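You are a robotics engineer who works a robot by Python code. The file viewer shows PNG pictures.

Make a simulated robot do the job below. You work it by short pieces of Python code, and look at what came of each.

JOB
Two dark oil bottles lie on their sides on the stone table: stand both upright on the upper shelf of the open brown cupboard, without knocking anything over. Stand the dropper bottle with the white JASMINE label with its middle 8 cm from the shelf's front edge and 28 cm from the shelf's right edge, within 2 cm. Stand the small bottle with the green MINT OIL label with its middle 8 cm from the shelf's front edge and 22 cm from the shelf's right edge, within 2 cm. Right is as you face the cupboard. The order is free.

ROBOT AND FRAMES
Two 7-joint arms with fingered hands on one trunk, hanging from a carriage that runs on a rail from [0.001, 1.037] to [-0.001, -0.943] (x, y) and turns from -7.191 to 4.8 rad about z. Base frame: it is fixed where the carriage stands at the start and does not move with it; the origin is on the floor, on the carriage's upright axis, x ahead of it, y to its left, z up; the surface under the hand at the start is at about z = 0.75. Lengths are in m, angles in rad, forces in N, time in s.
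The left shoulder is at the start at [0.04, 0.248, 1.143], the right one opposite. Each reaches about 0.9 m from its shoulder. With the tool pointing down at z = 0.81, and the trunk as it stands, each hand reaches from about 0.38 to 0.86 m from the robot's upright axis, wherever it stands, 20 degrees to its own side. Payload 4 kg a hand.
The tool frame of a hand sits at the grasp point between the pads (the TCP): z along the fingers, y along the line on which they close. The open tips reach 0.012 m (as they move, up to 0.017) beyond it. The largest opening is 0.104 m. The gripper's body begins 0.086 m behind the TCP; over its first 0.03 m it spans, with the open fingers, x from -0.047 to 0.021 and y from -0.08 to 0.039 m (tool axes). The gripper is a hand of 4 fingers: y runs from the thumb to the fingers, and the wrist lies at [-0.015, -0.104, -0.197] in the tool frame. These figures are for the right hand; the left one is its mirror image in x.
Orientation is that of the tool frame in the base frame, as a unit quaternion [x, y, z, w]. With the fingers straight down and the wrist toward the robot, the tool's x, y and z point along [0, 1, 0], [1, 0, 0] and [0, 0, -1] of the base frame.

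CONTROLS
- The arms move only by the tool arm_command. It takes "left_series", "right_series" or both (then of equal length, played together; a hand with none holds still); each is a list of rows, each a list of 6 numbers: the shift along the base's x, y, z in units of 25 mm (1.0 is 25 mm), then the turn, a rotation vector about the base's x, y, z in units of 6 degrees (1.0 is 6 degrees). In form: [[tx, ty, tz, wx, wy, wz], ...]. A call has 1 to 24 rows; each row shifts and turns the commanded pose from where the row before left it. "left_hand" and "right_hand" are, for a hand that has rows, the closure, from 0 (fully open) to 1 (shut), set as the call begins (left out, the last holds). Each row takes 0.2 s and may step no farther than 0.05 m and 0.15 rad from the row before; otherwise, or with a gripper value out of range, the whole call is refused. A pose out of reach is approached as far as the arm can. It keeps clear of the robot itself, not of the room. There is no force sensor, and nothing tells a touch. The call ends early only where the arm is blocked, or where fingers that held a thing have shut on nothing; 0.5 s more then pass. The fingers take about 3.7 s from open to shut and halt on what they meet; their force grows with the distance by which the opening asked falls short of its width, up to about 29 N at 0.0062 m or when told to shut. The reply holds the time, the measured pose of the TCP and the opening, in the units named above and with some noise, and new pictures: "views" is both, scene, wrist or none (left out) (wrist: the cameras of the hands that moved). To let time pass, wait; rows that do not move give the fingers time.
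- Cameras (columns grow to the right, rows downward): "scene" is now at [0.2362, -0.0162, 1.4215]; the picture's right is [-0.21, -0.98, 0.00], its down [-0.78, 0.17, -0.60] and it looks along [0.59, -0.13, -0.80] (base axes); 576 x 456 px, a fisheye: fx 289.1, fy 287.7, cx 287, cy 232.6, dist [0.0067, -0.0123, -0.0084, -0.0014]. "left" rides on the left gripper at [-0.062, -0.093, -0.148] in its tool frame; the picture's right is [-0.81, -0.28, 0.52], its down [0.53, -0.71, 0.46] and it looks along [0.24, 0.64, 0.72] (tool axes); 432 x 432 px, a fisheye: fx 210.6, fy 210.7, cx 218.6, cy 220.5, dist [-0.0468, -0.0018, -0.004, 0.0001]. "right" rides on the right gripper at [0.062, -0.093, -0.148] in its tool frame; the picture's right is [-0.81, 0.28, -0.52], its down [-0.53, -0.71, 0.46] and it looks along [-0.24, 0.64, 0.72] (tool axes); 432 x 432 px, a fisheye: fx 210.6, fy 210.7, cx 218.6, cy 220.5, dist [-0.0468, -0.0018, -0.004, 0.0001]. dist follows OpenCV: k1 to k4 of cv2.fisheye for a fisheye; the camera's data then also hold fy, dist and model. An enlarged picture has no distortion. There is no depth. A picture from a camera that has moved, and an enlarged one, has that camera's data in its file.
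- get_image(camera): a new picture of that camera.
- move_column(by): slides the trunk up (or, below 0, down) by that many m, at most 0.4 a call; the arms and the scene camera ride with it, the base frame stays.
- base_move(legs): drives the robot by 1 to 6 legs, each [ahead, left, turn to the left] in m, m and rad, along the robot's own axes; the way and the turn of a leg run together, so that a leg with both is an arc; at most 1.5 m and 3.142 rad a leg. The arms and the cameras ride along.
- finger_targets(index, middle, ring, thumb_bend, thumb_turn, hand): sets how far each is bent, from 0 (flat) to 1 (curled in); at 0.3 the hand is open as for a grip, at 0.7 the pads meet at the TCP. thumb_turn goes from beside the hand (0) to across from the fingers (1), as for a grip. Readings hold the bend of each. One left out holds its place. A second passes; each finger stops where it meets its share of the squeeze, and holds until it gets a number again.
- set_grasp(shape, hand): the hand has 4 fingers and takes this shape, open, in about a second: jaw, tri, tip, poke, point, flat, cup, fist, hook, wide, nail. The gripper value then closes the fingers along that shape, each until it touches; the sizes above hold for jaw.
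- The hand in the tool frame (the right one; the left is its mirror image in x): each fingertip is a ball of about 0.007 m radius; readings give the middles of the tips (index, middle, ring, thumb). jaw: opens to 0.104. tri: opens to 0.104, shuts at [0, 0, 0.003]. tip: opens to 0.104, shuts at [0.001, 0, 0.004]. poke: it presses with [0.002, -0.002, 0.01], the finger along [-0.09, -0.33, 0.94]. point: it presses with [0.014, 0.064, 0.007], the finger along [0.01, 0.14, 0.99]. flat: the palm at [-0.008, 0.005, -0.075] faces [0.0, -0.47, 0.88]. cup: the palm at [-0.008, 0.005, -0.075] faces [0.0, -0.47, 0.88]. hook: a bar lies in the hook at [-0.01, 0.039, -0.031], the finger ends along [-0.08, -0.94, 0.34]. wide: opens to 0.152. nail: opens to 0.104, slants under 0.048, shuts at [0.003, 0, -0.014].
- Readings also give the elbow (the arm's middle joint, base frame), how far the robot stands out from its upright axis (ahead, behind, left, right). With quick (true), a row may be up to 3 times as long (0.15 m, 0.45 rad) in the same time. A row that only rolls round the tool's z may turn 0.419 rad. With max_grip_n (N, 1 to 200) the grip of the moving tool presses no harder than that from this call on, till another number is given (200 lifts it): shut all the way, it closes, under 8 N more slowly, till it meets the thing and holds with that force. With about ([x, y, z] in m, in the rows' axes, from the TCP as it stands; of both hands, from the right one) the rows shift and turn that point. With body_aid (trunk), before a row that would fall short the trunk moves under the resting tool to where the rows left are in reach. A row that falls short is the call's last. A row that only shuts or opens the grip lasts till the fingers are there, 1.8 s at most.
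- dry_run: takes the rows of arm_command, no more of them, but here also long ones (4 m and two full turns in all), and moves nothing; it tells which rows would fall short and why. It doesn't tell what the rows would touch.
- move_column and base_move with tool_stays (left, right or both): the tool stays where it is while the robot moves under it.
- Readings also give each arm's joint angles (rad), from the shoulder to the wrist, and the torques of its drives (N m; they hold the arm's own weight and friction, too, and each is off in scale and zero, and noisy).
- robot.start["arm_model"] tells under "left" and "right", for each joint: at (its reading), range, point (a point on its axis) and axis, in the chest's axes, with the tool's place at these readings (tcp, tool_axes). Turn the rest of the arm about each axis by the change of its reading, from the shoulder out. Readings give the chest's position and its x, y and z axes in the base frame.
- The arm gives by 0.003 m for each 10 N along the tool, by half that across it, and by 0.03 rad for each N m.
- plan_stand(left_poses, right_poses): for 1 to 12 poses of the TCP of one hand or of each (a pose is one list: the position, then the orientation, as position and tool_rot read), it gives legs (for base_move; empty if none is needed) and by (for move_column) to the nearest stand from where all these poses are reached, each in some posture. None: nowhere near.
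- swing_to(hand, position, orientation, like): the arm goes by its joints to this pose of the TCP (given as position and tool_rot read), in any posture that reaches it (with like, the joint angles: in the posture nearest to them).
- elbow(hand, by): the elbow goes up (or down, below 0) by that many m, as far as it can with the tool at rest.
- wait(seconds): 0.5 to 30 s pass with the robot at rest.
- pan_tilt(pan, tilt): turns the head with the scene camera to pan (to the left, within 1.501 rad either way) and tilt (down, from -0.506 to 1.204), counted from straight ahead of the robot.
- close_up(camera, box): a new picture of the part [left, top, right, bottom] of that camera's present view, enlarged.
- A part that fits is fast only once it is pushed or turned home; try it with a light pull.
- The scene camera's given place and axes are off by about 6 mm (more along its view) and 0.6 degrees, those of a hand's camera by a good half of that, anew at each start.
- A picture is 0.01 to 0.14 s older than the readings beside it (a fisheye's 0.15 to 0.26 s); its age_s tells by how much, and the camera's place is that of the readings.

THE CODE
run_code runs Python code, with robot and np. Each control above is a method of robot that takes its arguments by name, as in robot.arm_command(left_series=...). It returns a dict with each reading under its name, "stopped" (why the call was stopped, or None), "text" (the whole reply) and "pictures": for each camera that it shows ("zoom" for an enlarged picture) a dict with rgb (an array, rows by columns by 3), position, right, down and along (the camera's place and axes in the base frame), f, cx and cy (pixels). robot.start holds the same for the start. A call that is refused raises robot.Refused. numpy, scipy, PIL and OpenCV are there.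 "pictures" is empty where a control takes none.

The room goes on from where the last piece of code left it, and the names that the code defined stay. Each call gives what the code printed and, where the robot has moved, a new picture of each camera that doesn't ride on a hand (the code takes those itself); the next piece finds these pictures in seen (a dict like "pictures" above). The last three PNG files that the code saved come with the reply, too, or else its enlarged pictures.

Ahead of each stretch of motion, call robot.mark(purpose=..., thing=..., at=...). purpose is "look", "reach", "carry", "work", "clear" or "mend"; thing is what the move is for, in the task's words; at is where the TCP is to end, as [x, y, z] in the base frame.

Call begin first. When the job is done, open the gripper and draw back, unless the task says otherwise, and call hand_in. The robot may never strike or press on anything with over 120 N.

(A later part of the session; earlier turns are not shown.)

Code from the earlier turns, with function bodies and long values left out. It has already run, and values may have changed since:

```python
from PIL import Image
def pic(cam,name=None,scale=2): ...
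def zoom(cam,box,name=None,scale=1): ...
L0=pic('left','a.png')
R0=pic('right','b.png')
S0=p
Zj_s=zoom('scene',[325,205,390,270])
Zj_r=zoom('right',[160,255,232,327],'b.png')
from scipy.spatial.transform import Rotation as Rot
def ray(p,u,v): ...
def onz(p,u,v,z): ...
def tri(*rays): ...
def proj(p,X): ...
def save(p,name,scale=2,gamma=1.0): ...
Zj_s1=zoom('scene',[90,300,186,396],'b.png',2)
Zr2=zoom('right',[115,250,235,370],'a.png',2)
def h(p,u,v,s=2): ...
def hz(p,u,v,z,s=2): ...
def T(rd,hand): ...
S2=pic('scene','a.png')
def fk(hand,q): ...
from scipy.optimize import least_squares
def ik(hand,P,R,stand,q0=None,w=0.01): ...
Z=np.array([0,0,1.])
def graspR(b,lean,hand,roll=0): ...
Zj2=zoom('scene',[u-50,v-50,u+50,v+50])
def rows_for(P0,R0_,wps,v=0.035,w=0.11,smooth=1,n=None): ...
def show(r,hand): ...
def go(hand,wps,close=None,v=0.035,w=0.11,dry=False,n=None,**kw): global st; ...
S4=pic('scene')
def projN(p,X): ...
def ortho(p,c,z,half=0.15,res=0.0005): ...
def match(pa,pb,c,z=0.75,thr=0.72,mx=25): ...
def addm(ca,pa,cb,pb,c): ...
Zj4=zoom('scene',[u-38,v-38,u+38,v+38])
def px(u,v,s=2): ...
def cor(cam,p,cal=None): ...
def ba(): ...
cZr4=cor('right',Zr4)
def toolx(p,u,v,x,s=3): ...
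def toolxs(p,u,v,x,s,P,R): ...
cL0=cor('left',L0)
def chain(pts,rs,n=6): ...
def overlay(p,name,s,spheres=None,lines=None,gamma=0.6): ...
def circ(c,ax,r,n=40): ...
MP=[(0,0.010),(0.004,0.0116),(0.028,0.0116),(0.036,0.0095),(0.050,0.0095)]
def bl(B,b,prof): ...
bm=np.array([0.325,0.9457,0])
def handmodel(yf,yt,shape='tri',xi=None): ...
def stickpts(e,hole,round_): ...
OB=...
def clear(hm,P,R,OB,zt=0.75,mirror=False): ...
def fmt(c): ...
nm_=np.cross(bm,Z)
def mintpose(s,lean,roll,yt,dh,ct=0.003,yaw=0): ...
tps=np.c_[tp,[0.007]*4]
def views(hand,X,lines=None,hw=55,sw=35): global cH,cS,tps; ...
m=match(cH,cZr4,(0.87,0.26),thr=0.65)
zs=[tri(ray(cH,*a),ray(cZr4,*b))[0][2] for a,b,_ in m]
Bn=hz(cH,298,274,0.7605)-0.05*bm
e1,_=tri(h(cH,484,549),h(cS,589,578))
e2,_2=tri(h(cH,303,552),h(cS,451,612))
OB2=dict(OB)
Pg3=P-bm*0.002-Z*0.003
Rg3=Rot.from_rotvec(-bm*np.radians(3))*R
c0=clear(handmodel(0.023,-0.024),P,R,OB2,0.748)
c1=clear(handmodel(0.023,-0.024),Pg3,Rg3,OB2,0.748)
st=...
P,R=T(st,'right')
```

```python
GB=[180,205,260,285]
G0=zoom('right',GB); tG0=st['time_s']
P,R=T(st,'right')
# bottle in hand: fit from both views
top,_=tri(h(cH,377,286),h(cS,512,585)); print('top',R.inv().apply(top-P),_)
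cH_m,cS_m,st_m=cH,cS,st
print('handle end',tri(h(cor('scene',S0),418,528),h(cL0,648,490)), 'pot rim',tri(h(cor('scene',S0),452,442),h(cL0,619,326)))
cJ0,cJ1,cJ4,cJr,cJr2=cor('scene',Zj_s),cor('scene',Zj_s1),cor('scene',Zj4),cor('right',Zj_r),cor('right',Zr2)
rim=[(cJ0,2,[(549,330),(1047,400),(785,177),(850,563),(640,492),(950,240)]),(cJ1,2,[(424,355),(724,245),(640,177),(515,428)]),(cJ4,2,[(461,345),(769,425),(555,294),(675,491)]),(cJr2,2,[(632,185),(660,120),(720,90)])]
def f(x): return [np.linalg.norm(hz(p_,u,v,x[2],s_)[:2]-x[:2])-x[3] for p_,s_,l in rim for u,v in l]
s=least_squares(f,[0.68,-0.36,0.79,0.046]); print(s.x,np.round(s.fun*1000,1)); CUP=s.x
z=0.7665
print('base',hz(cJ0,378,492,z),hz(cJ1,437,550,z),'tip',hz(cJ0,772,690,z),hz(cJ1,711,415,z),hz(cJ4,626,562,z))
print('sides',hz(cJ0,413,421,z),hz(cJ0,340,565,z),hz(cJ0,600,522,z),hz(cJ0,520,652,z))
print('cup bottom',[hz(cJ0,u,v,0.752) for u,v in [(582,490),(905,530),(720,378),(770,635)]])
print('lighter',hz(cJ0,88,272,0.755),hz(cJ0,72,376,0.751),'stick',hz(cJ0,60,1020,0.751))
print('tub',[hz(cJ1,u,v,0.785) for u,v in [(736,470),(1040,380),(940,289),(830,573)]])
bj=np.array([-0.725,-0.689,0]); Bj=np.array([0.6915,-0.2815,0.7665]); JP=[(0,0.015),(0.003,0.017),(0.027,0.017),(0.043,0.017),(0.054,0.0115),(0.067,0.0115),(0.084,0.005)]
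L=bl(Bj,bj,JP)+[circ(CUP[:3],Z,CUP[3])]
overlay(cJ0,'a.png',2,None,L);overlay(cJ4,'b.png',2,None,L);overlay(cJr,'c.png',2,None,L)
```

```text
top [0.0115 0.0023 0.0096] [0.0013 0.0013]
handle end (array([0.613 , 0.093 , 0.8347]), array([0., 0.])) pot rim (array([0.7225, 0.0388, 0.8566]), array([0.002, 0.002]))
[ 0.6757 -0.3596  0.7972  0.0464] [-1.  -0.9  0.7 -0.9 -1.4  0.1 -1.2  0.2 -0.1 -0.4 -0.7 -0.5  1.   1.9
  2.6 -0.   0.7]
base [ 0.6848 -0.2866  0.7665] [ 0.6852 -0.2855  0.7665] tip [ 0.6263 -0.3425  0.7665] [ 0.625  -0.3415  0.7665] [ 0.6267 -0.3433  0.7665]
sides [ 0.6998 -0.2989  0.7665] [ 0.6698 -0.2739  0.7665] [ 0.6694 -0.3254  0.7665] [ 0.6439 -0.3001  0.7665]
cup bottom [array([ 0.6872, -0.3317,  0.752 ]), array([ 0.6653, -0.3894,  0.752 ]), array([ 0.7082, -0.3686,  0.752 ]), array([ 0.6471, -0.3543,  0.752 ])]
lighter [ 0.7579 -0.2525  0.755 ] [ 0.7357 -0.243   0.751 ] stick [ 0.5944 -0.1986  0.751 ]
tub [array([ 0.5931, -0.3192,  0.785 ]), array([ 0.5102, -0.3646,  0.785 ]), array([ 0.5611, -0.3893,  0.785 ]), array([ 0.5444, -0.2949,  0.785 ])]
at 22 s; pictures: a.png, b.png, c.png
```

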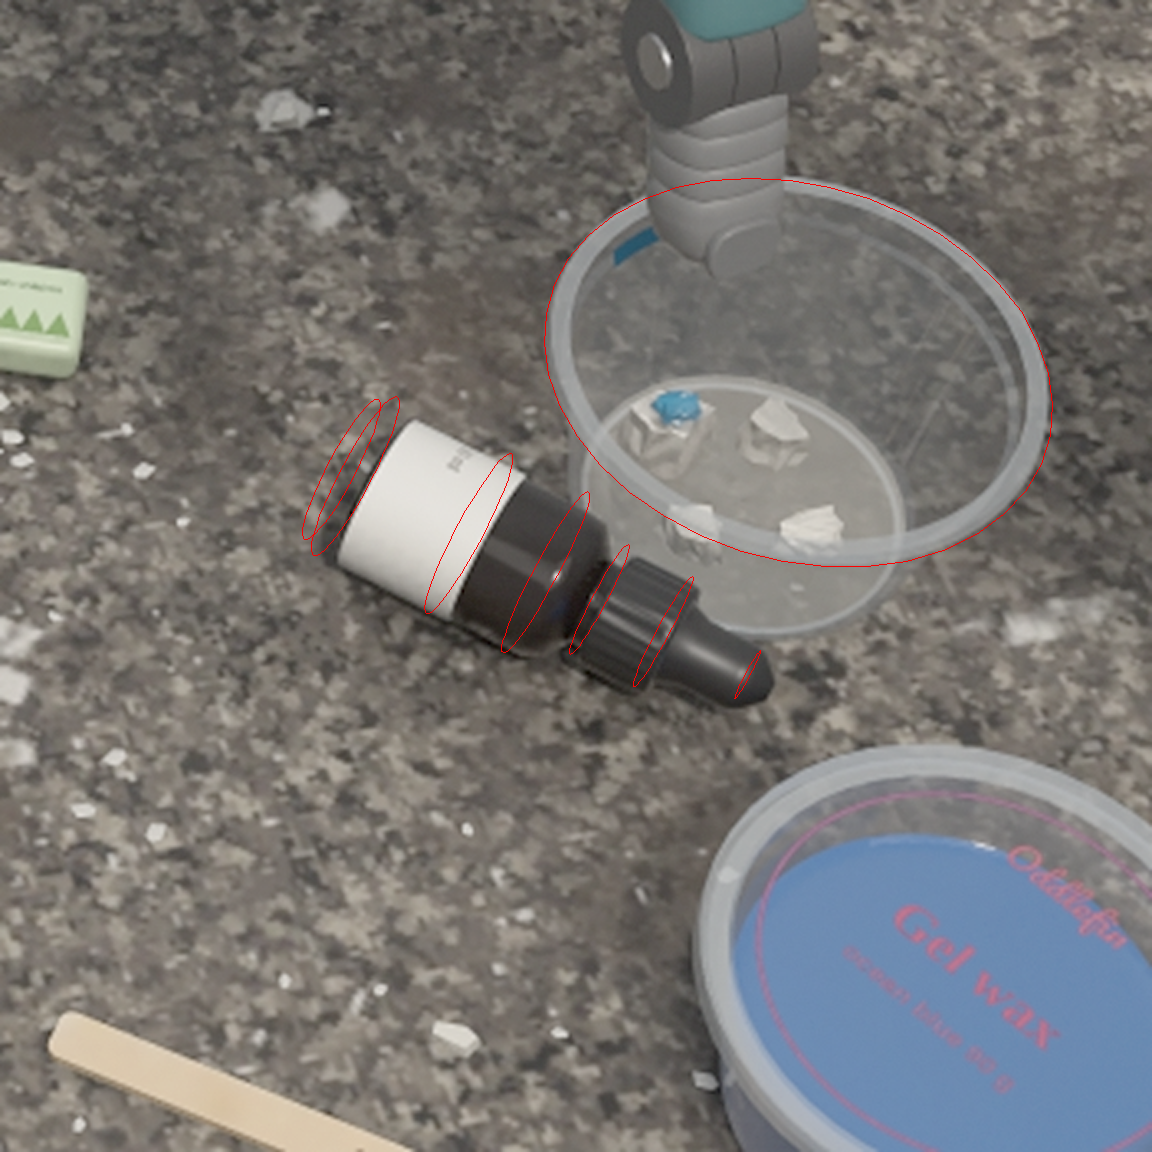

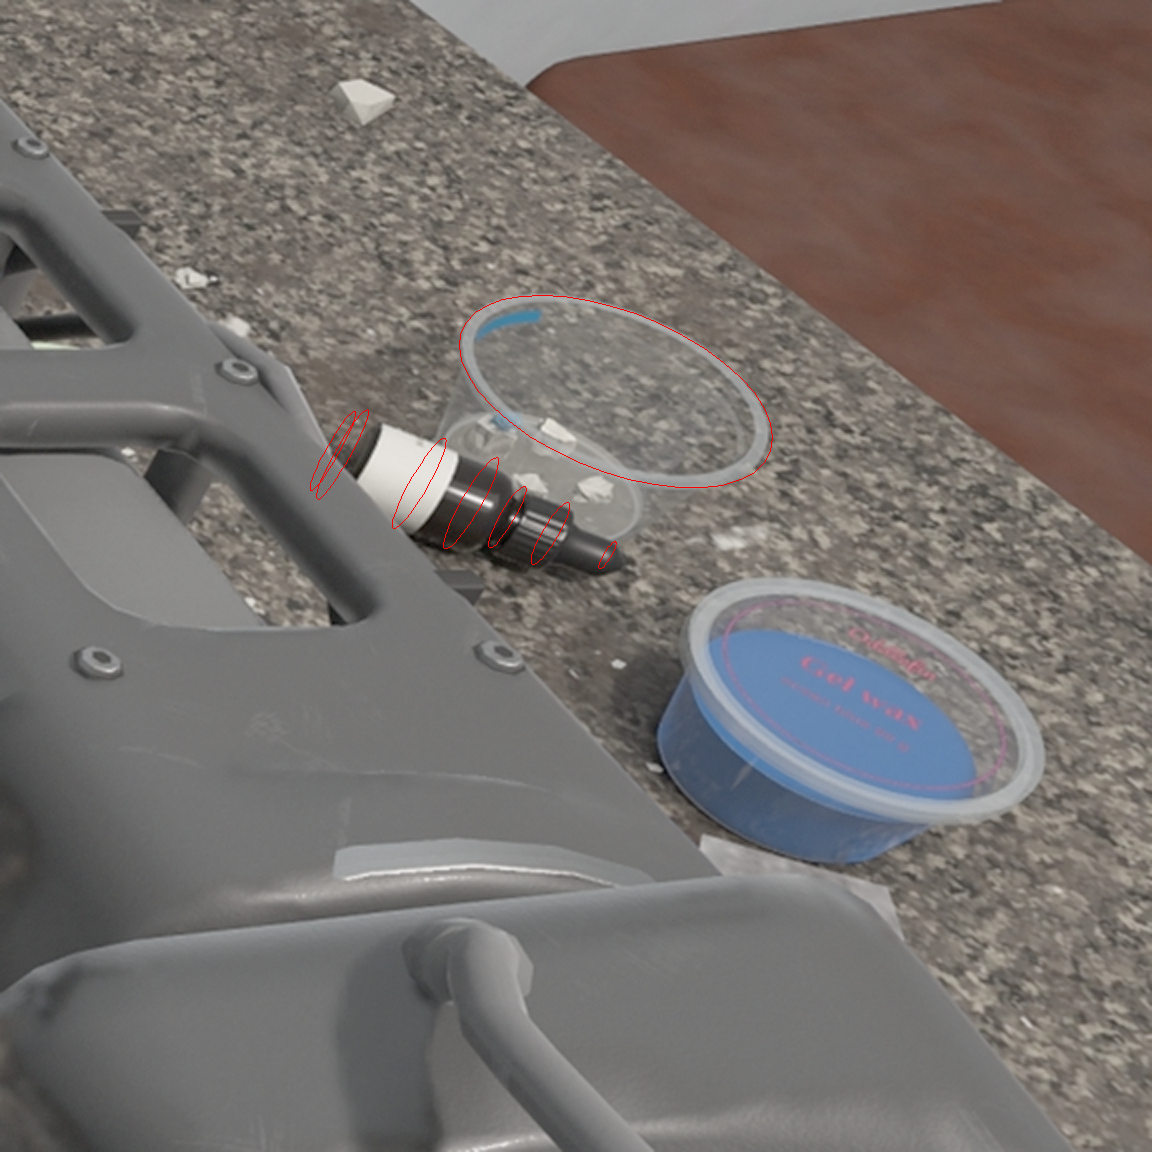

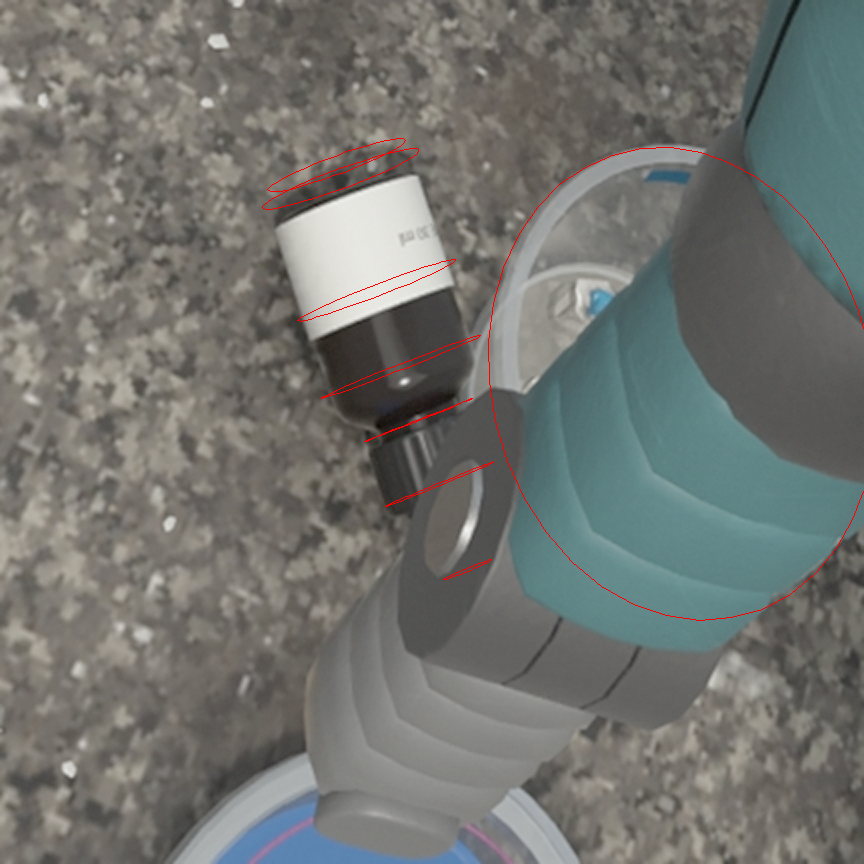

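```python
bj=np.array([-0.728,-0.686,0]); bj/=np.linalg.norm(bj); nj=-np.cross(bj,Z); print(nj)
Bj=np.array([0.687,-0.285,0.766]); JP=[(0,0.014),(0.002,0.016),(0.025,0.016),(0.040,0.016),(0.050,0.0107),(0.063,0.0107),(0.080,0.005)]
def cupob(C): 
    return {'rim':circ(C[:3],Z,C[3],120),'wall':np.vstack([circ([C[0],C[1],z],Z,0.034+(z-0.75)/0.047*0.009,80) for z in np.linspace(0.752,0.795,10)])}
OJ=cupob(CUP); OJ['tub']=circ([0.552,-0.342,0.787],Z,0.048,80)
OJ['lighter']=np.array([[0.736+0.02*t+0.02*k,-0.243+0.065*t-0.008*k,0.762] for t in np.linspace(0,1,20) for k in (0,0.5,1)])
def jpose(B,b,s,lean,roll=0,dh=0,dn=0,yaw=0):
    R=Rot.from_euler('z',yaw,degrees=True)*graspR(b,lean,'left',roll); n=-np.cross(b,Z)
    return B+b*s+Z*dh+n*dn-R.apply([0,0,0.0035]),R
for shape,s in (('tri',0.011),('tri',0.013),('tip',0.008),('tip',0.011),('tip',0.014)):
    for lean in (-10,-20,-30,-40,-50):
        P,R=jpose(Bj,bj,s,lean,0); print(shape,s,lean,fmt(clear(handmodel(0.028,-0.028,shape),P,R,OJ,mirror=True)))
B2=Bj-0.04*bj-0.06*nj
for lean in (20,30):
    P,R=jpose(B2,bj,0.03,lean,0); print(B2,fmt(clear(handmodel(0.03,-0.03,'tri'),P,R,OJ,mirror=True)))
for y in (-0.2,-0.3,-0.4):
  for th in (0,-0.3,-0.6):
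    for P,R in (jpose(Bj,bj,0.011,-30),jpose(B2,bj,0.03,27)):
        q,e1,e2,pts=ik('left',P,R,(y,th,1.142)); print(y,th,q.round(2),round(e1,4),round(e2,3),pts[3])
im,X,uv,ok=ortho(cor('scene',Zj2),(0.66,-0.26),0.75); Image.fromarray(im).resize((1200,1200)).save('a.png')
```

```text
[ 0.6858 -0.7278 -0.    ]
tri 0.011 -10 rim:-7.8 wall:-6.2 tub:71.8 lighter:46.4 table:7.0
tri 0.011 -20 rim:-4.5 wall:-3.0 tub:74.8 lighter:39.0 table:5.6
tri 0.011 -30 rim:0.1 wall:-1.0 tub:75.8 lighter:31.7 table:4.3
tri 0.011 -40 rim:4.5 wall:0.1 tub:75.9 lighter:25.2 table:3.2
tri 0.011 -50 rim:8.3 wall:0.8 tub:76.0 lighter:14.7 table:2.2
tri 0.013 -10 rim:-5.9 wall:-7.7 tub:69.8 lighter:47.9 table:7.0
tri 0.013 -20 rim:-6.5 wall:-4.7 tub:72.8 lighter:40.5 table:5.6
tri 0.013 -30 rim:-1.6 wall:-2.8 tub:73.9 lighter:33.4 table:4.3
tri 0.013 -40 rim:3.0 wall:-1.7 tub:74.0 lighter:26.9 table:3.2
tri 0.013 -50 rim:6.9 wall:-0.7 tub:74.1 lighter:15.3 table:2.2
tip 0.008 -10 rim:-4.2 wall:-0.5 tub:74.8 lighter:44.2 table:8.7
tip 0.008 -20 rim:1.0 wall:4.3 tub:77.8 lighter:36.7 table:8.9
tip 0.008 -30 rim:6.0 wall:7.1 tub:78.7 lighter:29.4 table:8.9
tip 0.008 -40 rim:10.6 wall:8.8 tub:78.8 lighter:22.6 table:8.9
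tip 0.008 -50 rim:14.5 wall:9.3 tub:78.8 lighter:14.0 table:5.6
tip 0.011 -10 rim:-7.0 wall:-3.4 tub:71.8 lighter:46.4 table:8.7
tip 0.011 -20 rim:-1.9 wall:1.3 tub:74.8 lighter:39.0 table:8.9
tip 0.011 -30 rim:3.3 wall:4.2 tub:75.8 lighter:31.7 table:8.9
tip 0.011 -40 rim:7.9 wall:6.0 tub:75.9 lighter:25.2 table:8.9
tip 0.011 -50 rim:12.1 wall:6.5 tub:76.0 lighter:14.7 table:5.6
tip 0.014 -10 rim:-7.3 wall:-6.2 tub:68.8 lighter:48.7 table:8.7
tip 0.014 -20 rim:-4.8 wall:-1.6 tub:71.9 lighter:41.3 table:8.9
tip 0.014 -30 rim:0.4 wall:1.4 tub:72.9 lighter:34.2 table:8.9
tip 0.014 -40 rim:5.3 wall:3.1 tub:73.0 lighter:27.8 table:8.9
tip 0.014 -50 rim:9.9 wall:3.8 tub:73.1 lighter:15.6 table:5.6
[ 0.675  -0.2139  0.766 ] rim:20.9 wall:24.6 tub:70.2 lighter:49.4 table:5.5
[ 0.675  -0.2139  0.766 ] rim:17.8 wall:21.5 tub:56.4 lighter:50.8 table:4.1
-0.2 0 [ 1.16 -0.23 -0.49  0.18  1.18 -0.99 -0.63] 0.0144 0.072 [ 0.3379 -0.0396  1.0434]
-0.2 0 [ 1.06  0.18 -1.37  1.26  0.44 -0.99  0.28] 0.0 0.0 [0.3259 0.0772 0.9883]
-0.2 -0.3 [ 0.86  0.3  -0.6   0.89  1.3  -1.09 -0.27] 0.0 0.0 [0.3786 0.0258 0.9551]
-0.2 -0.3 [ 0.95  0.61 -1.27  1.61  0.37 -1.12  0.45] 0.0 0.0 [0.3846 0.1101 0.9855]
-0.2 -0.6 [ 0.5   0.75 -0.41  1.33  1.4  -1.01 -0.07] 0.0 0.0 [0.4106 0.0767 0.9396]
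-0.2 -0.6 [ 0.77  1.05 -1.15  1.9   0.36 -1.15  0.65] 0.0 0.0 [0.4389 0.124  1.0173]
-0.3 0 [ 1.17 -0.08 -0.47  0.19  1.24 -1.14 -0.74] 0.0045 0.024 [ 0.3473 -0.0931  1.0417]
-0.3 0 [ 1.01  0.44 -1.31  1.46  0.49 -0.95  0.2 ] 0.0 0.0 [0.3035 0.0607 0.9867]
-0.3 -0.3 [ 0.75  0.48 -0.51  1.03  1.38 -1.17 -0.34] 0.0 0.0 [ 0.3623 -0.0082  0.9446]
-0.3 -0.3 [ 0.86  0.88 -1.2   1.77  0.43 -1.02  0.39] 0.0 0.0 [0.3531 0.0924 1.0007]
-0.3 -0.6 [ 0.26  0.81 -0.1   1.39  1.45 -1.13 -0.22] 0.0 0.0 [0.3768 0.0239 0.9305]
-0.3 -0.6 [ 0.69  1.35 -1.16  2.03  0.38 -0.96  0.71] 0.0 0.0 [0.408  0.0979 1.0737]
-0.4 0 [ 1.17  0.06 -0.45  0.19  1.28 -1.26 -0.84] 0.0019 0.01 [ 0.3497 -0.1451  1.0406]
-0.4 0 [ 0.96  0.67 -1.25  1.56  0.59 -0.86  0.07] 0.0 0.0 [0.2691 0.0273 0.9948]
-0.4 -0.3 [ 0.67  0.62 -0.39  1.05  1.46 -1.27 -0.46] 0.0 0.0 [ 0.346  -0.061   0.9461]
-0.4 -0.3 [ 0.78  1.13 -1.15  1.85  0.52 -0.85  0.33] 0.0 0.0 [0.313  0.0579 1.0344]
-0.4 -0.6 [ 0.11  0.74  0.26  1.37  1.41 -1.35 -0.4 ] 0.0 0.0 [ 0.3457 -0.0637  0.9123]
-0.4 -0.6 [ 0.7   1.63 -1.29  2.07  0.35 -0.7   0.8 ] 0.0 0.0 [0.3685 0.0433 1.1386]
at 22 s; pictures: a.png
```

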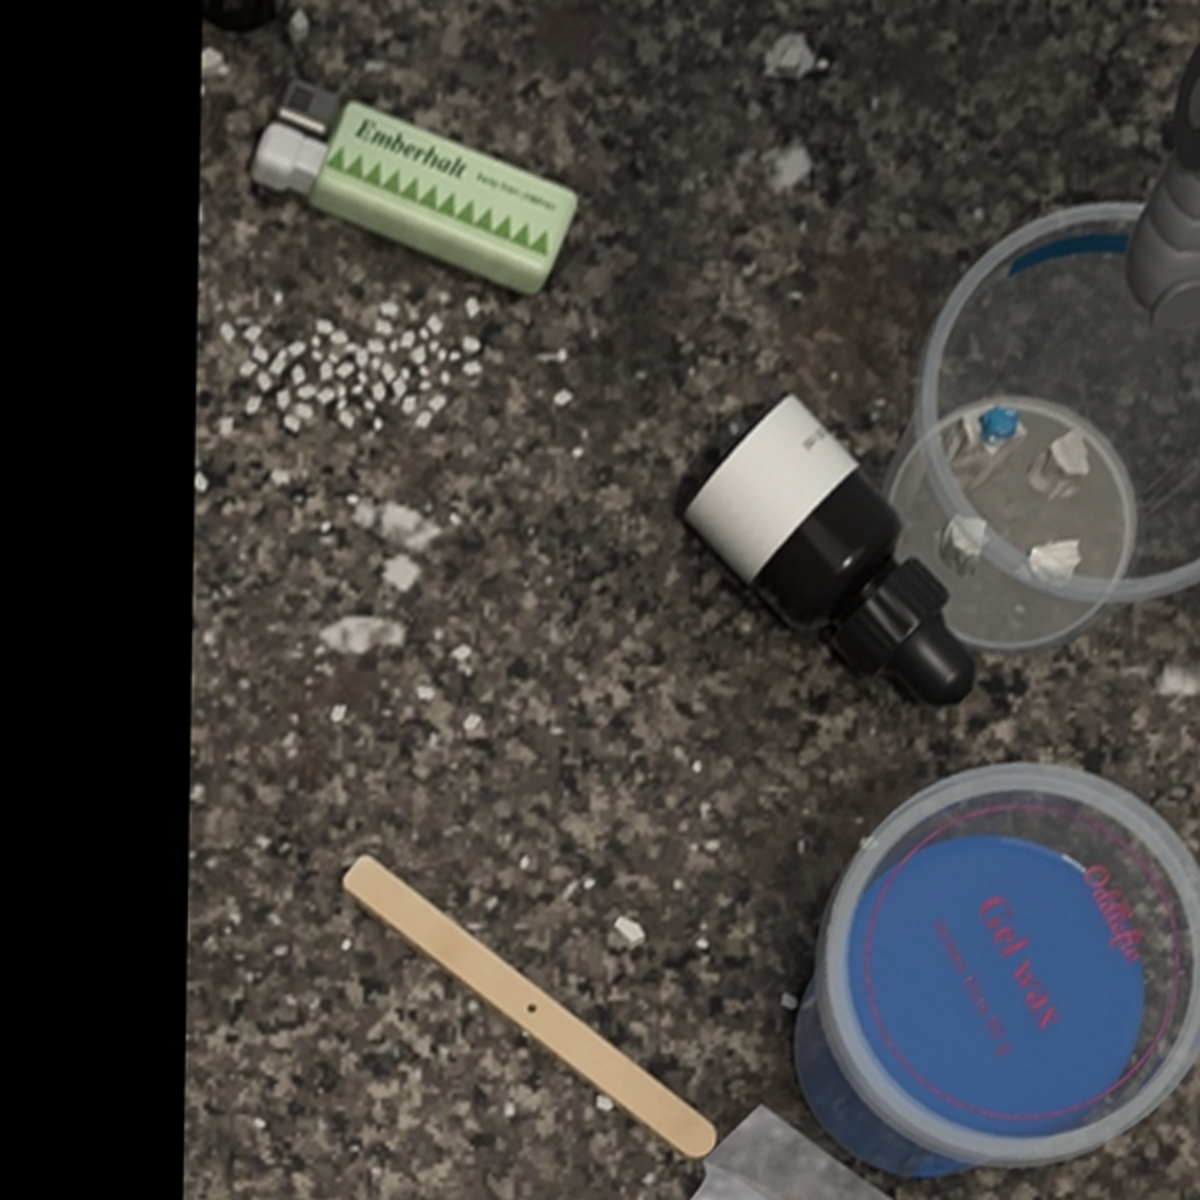

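```python
print('cord',tri(h(S2,283,325),h(S4,174,197,1)))
print('black bottle',tri(h(S0,592,383),h(L0,712,207),h(R0,343,375)),hz(S0,592,416,0.75))
def rzc(th): return Rot.from_euler('z',th)
def placeR(bt,zhead):
    # bt: bottle axis in tool frame -> up ; tool z horizontal part -> heading zhead
    bt=np.array(bt)/np.linalg.norm(bt); f=np.array([0,0,1.])-bt*bt[2]; f/=np.linalg.norm(f)
    F=np.array([np.cos(zhead),np.sin(zhead),0])
    return Rot.from_matrix(np.c_[Z,F,np.cross(Z,F)]@np.c_[bt,f,np.cross(bt,f)].T)
P,R=T(st,'right'); btm=R.inv().apply(bm); print(btm)
x_,y_,th=st['robot x, y, heading']; C=np.array([0,y_,0])
Pc=C+rzc(th).apply([0.56,-0.22,1.04]); Rc=placeR(btm,th+0.75)
P1,R1_=jpose(Bj,bj,0.009,-30)
Pl=C+rzc(th).apply([0.58,0.24,1.0]); Rl=rzc(th+0.4)*R1_
rr=rows_for(P,R,[(P+[-0.005,0,0.07],R),(P+[-0.05,0.04,0.17],R),(Pc,Rc)],n=24)
rl=rows_for(*T(st,'left'),[(Pl,Rl)],n=24)
print(np.abs(np.linalg.norm(np.array(rr)[:,3:],axis=1)).max()*0.105)
print(robot.dry_run(right_series=rr,left_series=rl)['text'])
print(ik('right',Pc,Rc,(y_,th,1.142),st['right_joint angles']))
print(ik('left',Pl,Rl,(y_,th,1.142),st['left_joint angles']))
```

```text
cord (array([0.9068, 0.6746, 0.9045]), array([0.0031, 0.0031]))
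black bottle (array([ 0.8079, -0.1621,  0.8404]), array([0.0013, 0.0019, 0.0018])) [ 0.8255 -0.1694  0.75  ]
[ 0.9297 -0.066  -0.3623]
0.0949357688571968
every row is in reach
left fingertips at the last pose, as now bent (base frame): [[0.227, 0.978, 1.0], [0.221, 0.991, 0.991], [0.214, 1.006, 0.986], [0.121, 0.929, 0.998]]
right fingertips at the last pose, as now bent (base frame): [[0.535, 0.662, 1.047], [0.533, 0.654, 1.031], [0.52, 0.583, 1.042], [0.507, 0.655, 1.04]]
(array([ 0.4841,  1.1281, -0.5231,  2.3601, -2.8423,  1.08  , -0.7186]), np.float64(0.0006114658817586636), np.float64(0.008115699066923195), array([[0.1632, 0.2737, 1.142 ],
       [0.2195, 0.2291, 1.142 ],
       [0.3004, 0.1898, 1.1052],
       [0.503 , 0.1255, 1.0191],
       [0.4989, 0.2399, 1.0415],
       [0.4315, 0.4598, 1.1064],
       [0.4609, 0.5024, 1.088 ]]))
(array([ 0.8096,  0.8021, -0.4007,  1.6315,  1.4688, -1.4117,  0.223 ]), np.float64(3.3468615486967684e-06), np.float64(3.799085697212623e-05), array([[-0.1135,  0.4928,  1.142 ],
       [-0.1698,  0.5374,  1.142 ],
       [-0.1943,  0.6192,  1.0954],
       [-0.2287,  0.8253,  1.001 ],
       [-0.1511,  0.9011,  1.0436],
       [ 0.0275,  1.0055,  1.1634],
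       [ 0.067 ,  1.0016,  1.1253]]))
at 22 s; pictures: scene
```

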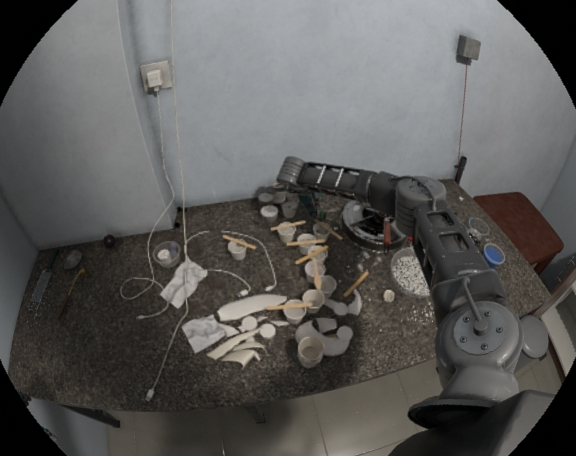

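```python
PM=np.array([-0.205,-1.43,0.46]); PJ=np.array([-0.145,-1.43,0.45])
btj=np.array([-np.cos(np.radians(30)),0,-np.sin(np.radians(30))])
qr=[0.6,1.1,-0.8,2.0,-2.6,1.0,-0.9]
for stand in ((-0.75,-1.57,0.95),(-0.85,-1.57,1.05),(-0.9,-1.57,1.1),(-0.85,-1.9,1.05)):
    for zh in (-1.57,-1.2,-0.85):
        q,e1,e2,pts=ik('right',PM,placeR(btm,zh),stand,qr); print('R',stand,zh,q.round(2),round(e1,4),round(e2,3),pts[3],pts[5])
    for zh in (-1.9,-2.3,-2.7):
        q,e1,e2,pts=ik('left',PJ,placeR(btj,zh),stand,[0.6,0.8,-0.8,1.8,0.3,-1,-0.5]); print('L',stand,zh,q.round(2),round(e1,4),round(e2,3),pts[3],pts[5])
```

```text
R (-0.75, -1.57, 0.95) -1.57 [ 1.1   0.12 -2.25  0.87 -2.84  1.33  0.64] 0.0 0.0 [-0.2627 -1.0715  0.7861] [-0.0999 -1.2434  0.5245]
R (-0.75, -1.57, 0.95) -1.2 [ 1.29  0.16 -2.55  1.09 -2.84  1.13  0.76] 0.0065 0.117 [-0.2832 -1.0934  0.8358] [-0.1488 -1.2302  0.5396]
R (-0.75, -1.57, 0.95) -0.85 [ 0.21  0.01 -0.    1.12 -2.84  0.1  -2.05] 0.0 0.0 [-0.2497 -0.8865  0.6387] [-0.2491 -1.2204  0.5244]
L (-0.75, -1.57, 0.95) -1.9 [ 0.72 -0.38 -1.1   0.45 -0.69 -0.97  2.98] 0.043 0.183 [ 0.1023 -0.992   0.7403] [-0.1243 -1.2091  0.5788]
L (-0.75, -1.57, 0.95) -2.3 [ 0.7  -0.38 -0.89  0.36 -1.07 -0.62  2.98] 0.0171 0.054 [ 0.1056 -0.9921  0.738 ] [-0.0887 -1.2226  0.5547]
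L (-0.75, -1.57, 0.95) -2.7 [ 0.67 -0.32 -0.56  0.38 -1.55 -0.15  2.98] 0.0078 0.028 [ 0.1305 -0.999   0.7296] [-0.0276 -1.2559  0.5466]
R (-0.85, -1.57, 1.05) -1.57 [ 0.89  0.03 -2.41  0.76 -2.84  1.37  0.86] 0.0 0.0 [-0.2386 -1.1285  0.8279] [-0.0999 -1.2434  0.5245]
R (-0.85, -1.57, 1.05) -1.2 [ 1.04  0.09 -2.55  0.99 -2.84  1.26  0.84] 0.0108 0.21 [-0.261  -1.1566  0.8628] [-0.1272 -1.2408  0.5473]
R (-0.85, -1.57, 1.05) -0.85 [ 0.04  0.07 -0.12  1.02 -2.84 -0.19 -1.94] 0.0 0.0 [-0.268  -0.9324  0.7274] [-0.249  -1.2204  0.5245]
L (-0.85, -1.57, 1.05) -1.9 [ 0.43 -0.38 -0.88  0.53 -1.05 -0.95  2.98] 0.0475 0.245 [ 0.1057 -1.0295  0.7924] [-0.1213 -1.2231  0.604 ]
L (-0.85, -1.57, 1.05) -2.3 [ 0.39 -0.38 -0.63  0.5  -1.47 -0.6   2.98] 0.0249 0.13 [ 0.1109 -1.024   0.7867] [-0.086  -1.2309  0.5795]
L (-0.85, -1.57, 1.05) -2.7 [ 0.54 -0.36 -0.58  0.18  0.67  0.37  0.73] 0.0102 0.023 [ 0.1172 -1.0653  0.8088] [-0.0252 -1.2558  0.548 ]
R (-0.9, -1.57, 1.1) -1.57 [ 0.71 -0.05 -2.47  0.55 -2.84  1.32  0.93] 0.0 0.0 [-0.2135 -1.1335  0.84  ] [-0.0999 -1.2434  0.5245]
R (-0.9, -1.57, 1.1) -1.2 [ 0.02 -0.17  0.1   0.83 -2.58 -0.51 -2.35] 0.0 0.0 [-0.1956 -0.976   0.7804] [-0.1745 -1.218   0.5245]
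R (-0.9, -1.57, 1.1) -0.85 [ 0.02  0.11 -0.23  0.86 -2.74 -0.39 -1.95] 0.0 0.0 [-0.2773 -0.976   0.7774] [-0.249  -1.2204  0.5245]
L (-0.9, -1.57, 1.1) -1.9 [ 0.31 -0.38 -0.8   0.55 -1.17 -0.91  2.98] 0.0548 0.301 [ 0.1072 -1.0498  0.8276] [-0.1154 -1.2315  0.6228]
L (-0.9, -1.57, 1.1) -2.3 [ 0.28 -0.38 -0.58  0.52 -1.57 -0.59  2.98] 0.0339 0.193 [ 0.112  -1.0454  0.8235] [-0.0824 -1.2375  0.6002]
L (-0.9, -1.57, 1.1) -2.7 [ 0.44 -0.36 -0.57  0.18  0.6   0.43  0.75] 0.0206 0.053 [ 0.1188 -1.0909  0.8419] [-0.0216 -1.2547  0.5627]
R (-0.85, -1.9, 1.05) -1.57 [ 0.71 -0.36 -2.55  0.19 -2.84  0.99  0.65] 0.0116 0.05 [-0.182  -1.0146  0.8071] [-0.1082 -1.2366  0.5429]
R (-0.85, -1.9, 1.05) -1.2 [ 0.34 -0.28 -0.16  0.49 -2.49 -0.49 -2.45] 0.0 0.0 [-0.2031 -0.9638  0.7675] [-0.1745 -1.218   0.5245]
R (-0.85, -1.9, 1.05) -0.85 [ 0.4  -0.06 -0.56  0.53 -2.79 -0.32 -1.87] 0.0 0.0 [-0.264  -0.9604  0.7626] [-0.249  -1.2204  0.5245]
L (-0.85, -1.9, 1.05) -1.9 [ 0.3  -0.38 -0.21  0.68 -1.53 -0.98  2.98] 0.023 0.176 [ 0.0647 -1.0369  0.773 ] [-0.1583 -1.2352  0.5847]
L (-0.85, -1.9, 1.05) -2.3 [ 0.2  -0.23 -0.34  0.81 -1.57 -0.68  2.98] 0.008 0.072 [ 0.1133 -1.0274  0.7485] [-0.1003 -1.2326  0.5569]
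L (-0.85, -1.9, 1.05) -2.7 [ 0.17 -0.14 -0.23  0.84  0.98  0.23  0.25] 0.0 0.0 [ 0.1456 -1.0296  0.7392] [-0.0284 -1.2594  0.5357]
at 22 s; pictures: none, as the robot has not moved
```

```python
for loc in ([0.56,-0.22,1.04],[0.6,-0.15,1.06],[0.55,-0.15,1.1]):
  for zh in (1.0,1.3,1.6):
    q,e1,e2,pts=ik('right',C+rzc(th).apply(loc),placeR(btm,th+zh),(y_,th,1.142),st['right_joint angles']); print(loc,zh,q.round(2),round(e1,4),rzc(-th).apply(pts[3]-C),rzc(-th).apply(pts[5]-C))
for stand in ((-0.85,-2.1,1.0),(-0.9,-2.1,1.05),(-0.9,-2.4,1.1),(-0.93,-1.9,1.0)):
    for zh in (-2.3,-2.5,-2.7):
        q,e1,e2,pts=ik('left',PJ,placeR(btj,zh),stand,[0.2,0.2,-0.3,1,0.6,0.4,0.6]); print('L',stand,zh,q.round(2),round(e1,4),round(e2,3),pts[3],pts[5])
    for zh in (-1.57,-1.2,-0.85):
        q,e1,e2,pts=ik('right',PM,placeR(btm,zh),stand,[0.1,0.1,-0.2,0.9,-2.5,-0.5,-2.3]); print('R',stand,zh,q.round(2),round(e1,4),round(e2,3),pts[3],pts[5])
```

```text
[0.56, -0.22, 1.04] 1.0 [ 0.85  1.39 -0.93  2.28 -2.66  0.63 -0.71] 0.0 [ 0.1146 -0.5629  1.101 ] [ 0.3706 -0.3201  1.1045]
[0.56, -0.22, 1.04] 1.3 [ 1.02  1.41 -1.09  2.1  -1.84  0.32 -1.57] 0.0 [ 0.1134 -0.5645  1.1133] [ 0.4087 -0.3716  1.1044]
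[0.56, -0.22, 1.04] 1.6 [ 0.57  1.17 -0.49  1.87 -1.19  0.7  -2.45] 0.0 [ 0.1395 -0.541   1.0387] [ 0.4602 -0.4095  1.1045]
[0.6, -0.15, 1.06] 1.0 [ 0.77  0.98 -0.72  2.17 -2.64  0.92 -0.95] 0.0 [ 0.1939 -0.5066  1.0163] [ 0.4106 -0.2501  1.1244]
[0.6, -0.15, 1.06] 1.3 [ 0.92  1.1  -0.86  2.02 -2.1   0.58 -1.42] 0.0 [ 0.1858 -0.5266  1.0553] [ 0.4487 -0.3016  1.1244]
[0.6, -0.15, 1.06] 1.6 [ 0.85  0.98 -0.7   1.8  -1.44  0.71 -2.21] 0.0 [ 0.2042 -0.5061  1.0289] [ 0.5002 -0.3395  1.1245]
[0.55, -0.15, 1.1] 1.0 [ 0.87  1.12 -0.74  2.34 -2.56  1.   -0.84] 0.0 [ 0.1771 -0.5311  1.0557] [ 0.3606 -0.2501  1.1644]
[0.55, -0.15, 1.1] 1.3 [ 0.99  1.24 -0.87  2.2  -2.09  0.62 -1.27] 0.0 [ 0.1573 -0.5478  1.0894] [ 0.3987 -0.3016  1.1644]
[0.55, -0.15, 1.1] 1.6 [ 0.92  1.15 -0.75  1.99 -1.4   0.66 -2.07] 0.0 [ 0.1736 -0.5363  1.0683] [ 0.4502 -0.3395  1.1645]
L (-0.85, -2.1, 1.0) -2.3 [-0.02 -0.38  0.1   1.2   1.3   0.52 -0.25] 0.0 0.0 [ 0.0791 -0.9729  0.6973] [-0.104  -1.2275  0.5357]
L (-0.85, -2.1, 1.0) -2.5 [-0.05 -0.38  0.19  1.28  1.31  0.23 -0.37] 0.0 0.0 [ 0.0871 -0.9642  0.6956] [-0.0646 -1.2396  0.5356]
L (-0.85, -2.1, 1.0) -2.7 [-0.    0.2  -0.44  1.32  2.01  0.47 -0.4 ] 0.0 0.0 [ 0.224  -1.0589  0.6792] [-0.0284 -1.2594  0.5356]
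R (-0.85, -2.1, 1.0) -1.57 [ 0.63 -0.38 -1.52  0.31 -0.75 -0.96 -2.75] 0.0089 0.036 [-0.1927 -0.9835  0.7673] [-0.1081 -1.2355  0.5353]
R (-0.85, -2.1, 1.0) -1.2 [ 0.32 -0.38 -0.26  0.61 -2.38 -0.35 -2.68] 0.0 0.0 [-0.1853 -0.9286  0.726 ] [-0.1745 -1.218   0.5244]
R (-0.85, -2.1, 1.0) -0.85 [ 0.47 -0.12 -0.79  0.62 -2.57 -0.19 -2.01] 0.0 0.0 [-0.266  -0.9301  0.7243] [-0.249  -1.2204  0.5245]
L (-0.9, -2.1, 1.05) -2.3 [-0.04 -0.38  0.08  1.04  1.04  0.6   0.07] 0.0 0.0 [ 0.0829 -1.0155  0.7469] [-0.104  -1.2275  0.5357]
L (-0.9, -2.1, 1.05) -2.5 [-0.09 -0.38  0.17  1.14  0.76  0.33  0.2 ] 0.0 0.0 [ 0.0929 -1.0036  0.7454] [-0.0646 -1.2397  0.5357]
L (-0.9, -2.1, 1.05) -2.7 [-0.12 -0.25  0.09  1.19  0.62  0.16  0.4 ] 0.0 0.0 [ 0.1302 -1.0142  0.7337] [-0.0284 -1.2594  0.5357]
R (-0.9, -2.1, 1.05) -1.57 [ 0.52 -0.38 -1.42  0.23 -0.99 -0.95 -2.62] 0.0097 0.04 [-0.1802 -1.0115  0.8003] [-0.1079 -1.2363  0.5381]
R (-0.9, -2.1, 1.05) -1.2 [ 0.27 -0.32 -0.32  0.53 -2.55 -0.45 -2.43] 0.0 0.0 [-0.1925 -0.9594  0.7639] [-0.1745 -1.218   0.5245]
R (-0.9, -2.1, 1.05) -0.85 [ 0.4  -0.09 -0.82  0.55 -2.68 -0.33 -1.89] 0.0 0.0 [-0.263  -0.9606  0.7628] [-0.249  -1.2204  0.5245]
L (-0.9, -2.4, 1.1) -2.3 [-0.07 -0.29  0.27  0.98  1.01  0.69  0.29] 0.0 0.0 [ 0.0742 -1.0534  0.7855] [-0.104  -1.2275  0.5357]
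L (-0.9, -2.4, 1.1) -2.5 [-0.14 -0.22  0.23  1.07  0.92  0.5   0.36] 0.0 0.0 [ 0.1067 -1.0524  0.7808] [-0.0646 -1.2397  0.5357]
L (-0.9, -2.4, 1.1) -2.7 [-0.2  -0.09  0.13  1.11  0.83  0.37  0.49] 0.0 0.0 [ 0.1455 -1.0693  0.7767] [-0.0284 -1.2594  0.5357]
R (-0.9, -2.4, 1.1) -1.57 [ 0.48 -0.38 -1.57  0.38 -0.96 -0.71 -2.77] 0.0655 0.198 [-0.1959 -0.9452  0.8437] [-0.1427 -1.1941  0.5993]
R (-0.9, -2.4, 1.1) -1.2 [ 0.52 -0.38 -1.56  0.27 -1.38 -0.47 -2.51] 0.0537 0.126 [-0.2026 -0.9513  0.8487] [-0.1859 -1.1901  0.5894]
R (-0.9, -2.4, 1.1) -0.85 [ 0.53 -0.38 -1.14  0.18 -2.66 -0.31 -1.8 ] 0.0543 0.136 [-0.215  -0.9592  0.8559] [-0.234  -1.1924  0.5919]
L (-0.93, -1.9, 1.0) -2.3 [-0.14 -0.38 -0.22  1.19  1.28  0.62 -0.2 ] 0.0 0.0 [ 0.1056 -0.9961  0.7001] [-0.104  -1.2275  0.5357]
L (-0.93, -1.9, 1.0) -2.5 [-0.19 -0.38 -0.12  1.28  1.22  0.32 -0.28] 0.0 0.0 [ 0.1131 -0.9828  0.6999] [-0.0646 -1.2397  0.5356]
L (-0.93, -1.9, 1.0) -2.7 [-0.1  -0.   -0.48  1.34  1.83  0.39 -0.5 ] 0.0 0.0 [ 0.2094 -1.0388  0.6745] [-0.0284 -1.2594  0.5356]
R (-0.93, -1.9, 1.0) -1.57 [-0.06 -0.38 -0.2   1.06 -2.03 -0.7  -2.98] 0.0012 0.014 [-0.1323 -0.9405  0.6999] [-0.0997 -1.2425  0.5204]
R (-0.93, -1.9, 1.0) -1.2 [-0.15 -0.38 -0.02  1.25 -2.63 -0.16 -2.63] 0.0 0.0 [-0.1302 -0.9136  0.6972] [-0.1745 -1.218   0.5244]
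R (-0.93, -1.9, 1.0) -0.85 [-0.03  0.06 -0.39  1.27 -2.52 -0.02 -2.32] 0.0 0.0 [-0.2616 -0.9014  0.6747] [-0.249  -1.2204  0.5244]
at 22 s; pictures: none, as the robot has not moved
```

```python
Pc=C+rzc(th).apply([0.6,-0.17,1.06]); Rc=placeR(btm,th+1.2)
rr=rows_for(P,R,[(P+[0,0,0.07],R),(P+[-0.04,0.04,0.16],R),(Pc,Rc)],n=24)
d=robot.dry_run(right_series=rr,left_series=rl)['text']; print(d)
if d.startswith('every'):
    st=robot.arm_command(right_series=rr,left_series=rl); show(st,'right'); show(st,'left')
G1=zoom('right',GB)
def cmp(*ps):
    Image.fromarray((255*(np.hstack([p_['rgb'] for p_ in ps])/255.)**0.6).astype(np.uint8)).save('c.png')
cmp(G0,G1)
```

```text
every row is in reach
left fingertips at the last pose, as now bent (base frame): [[0.227, 0.978, 1.0], [0.221, 0.991, 0.991], [0.214, 1.006, 0.986], [0.121, 0.929, 0.998]]
right fingertips at the last pose, as now bent (base frame): [[0.515, 0.729, 1.066], [0.517, 0.721, 1.05], [0.536, 0.651, 1.061], [0.493, 0.711, 1.059]]
stopped None t 27.6 pos [0.5036, 0.7142, 1.0608] rot [0.435, 0.703, 0.26, -0.5] gap 0.0104
 bend [0.64, 0.65, 1.0, 0.67, 1.0] tips [[0.0087, 0.0143, 0.0041], [-0.0093, 0.0127, 0.0039], [-0.0245, -0.0037, -0.0658], [-0.0009, -0.0141, 0.0023]]
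 q [1.115, 1.216, -1.11, 2.08, -2.285, 0.532, -1.115] elbow [0.53, 0.1479, 1.0931] chest [0.0002, 0.3537, 1.1427]
stopped None t 27.6 pos [0.1714, 0.9579, 1.0011] rot [0.499, 0.826, -0.134, 0.224] gap 0.1037
 bend [0.3, 0.3, 0.3, 0.3, 0.97] tips [[-0.0064, 0.0575, 0.0029], [0.0112, 0.0587, 0.0042], [0.0281, 0.0597, -0.0005], [-0.0001, -0.0589, 0.0014]]
 q [0.871, 0.892, -0.534, 1.632, 1.567, -1.318, 0.225] elbow [-0.2448, 0.8331, 1.0197] chest [0.0002, 0.3537, 1.1427]
at 28 s; pictures: scene, c.png
```

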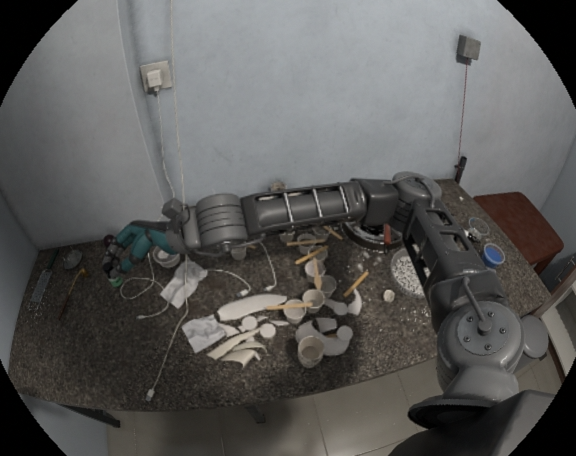

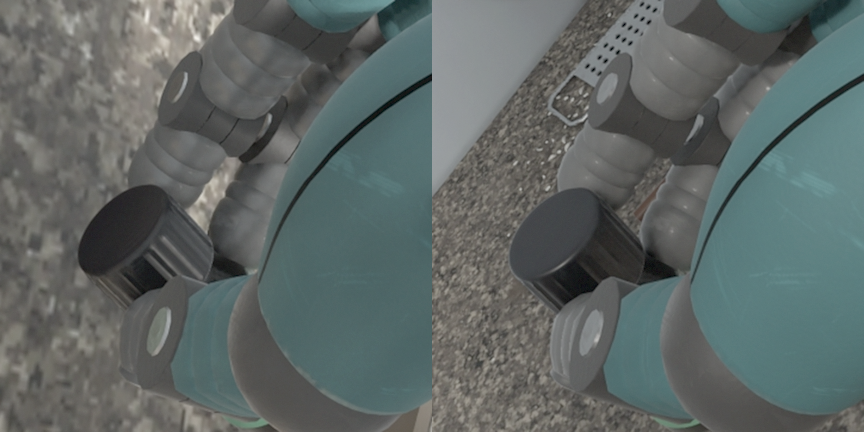

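```python
P,R=T(st,'right')
u,v=proj(pic('scene'),P); A1=cor('scene',zoom('scene',[u-30,v-30,u+30,v+30]))
u,v=proj(pic('left'),P); print(u,v)
tps=np.c_[P+R.apply(st['right_fingertips']),[0.007]*4]
overlay(A1,'a.png',2,tps)
if 20<u<412 and 20<v<412:
    A2=cor('left',zoom('left',[u-20,v-20,u+20,v+20])); overlay(A2,'b.png',2,tps)
overlay(cor('right',G1),'c.png',2,tps)
```

```text
363.4561222809621 115.75919361839266
at 28 s; pictures: a.png, b.png, c.png
```

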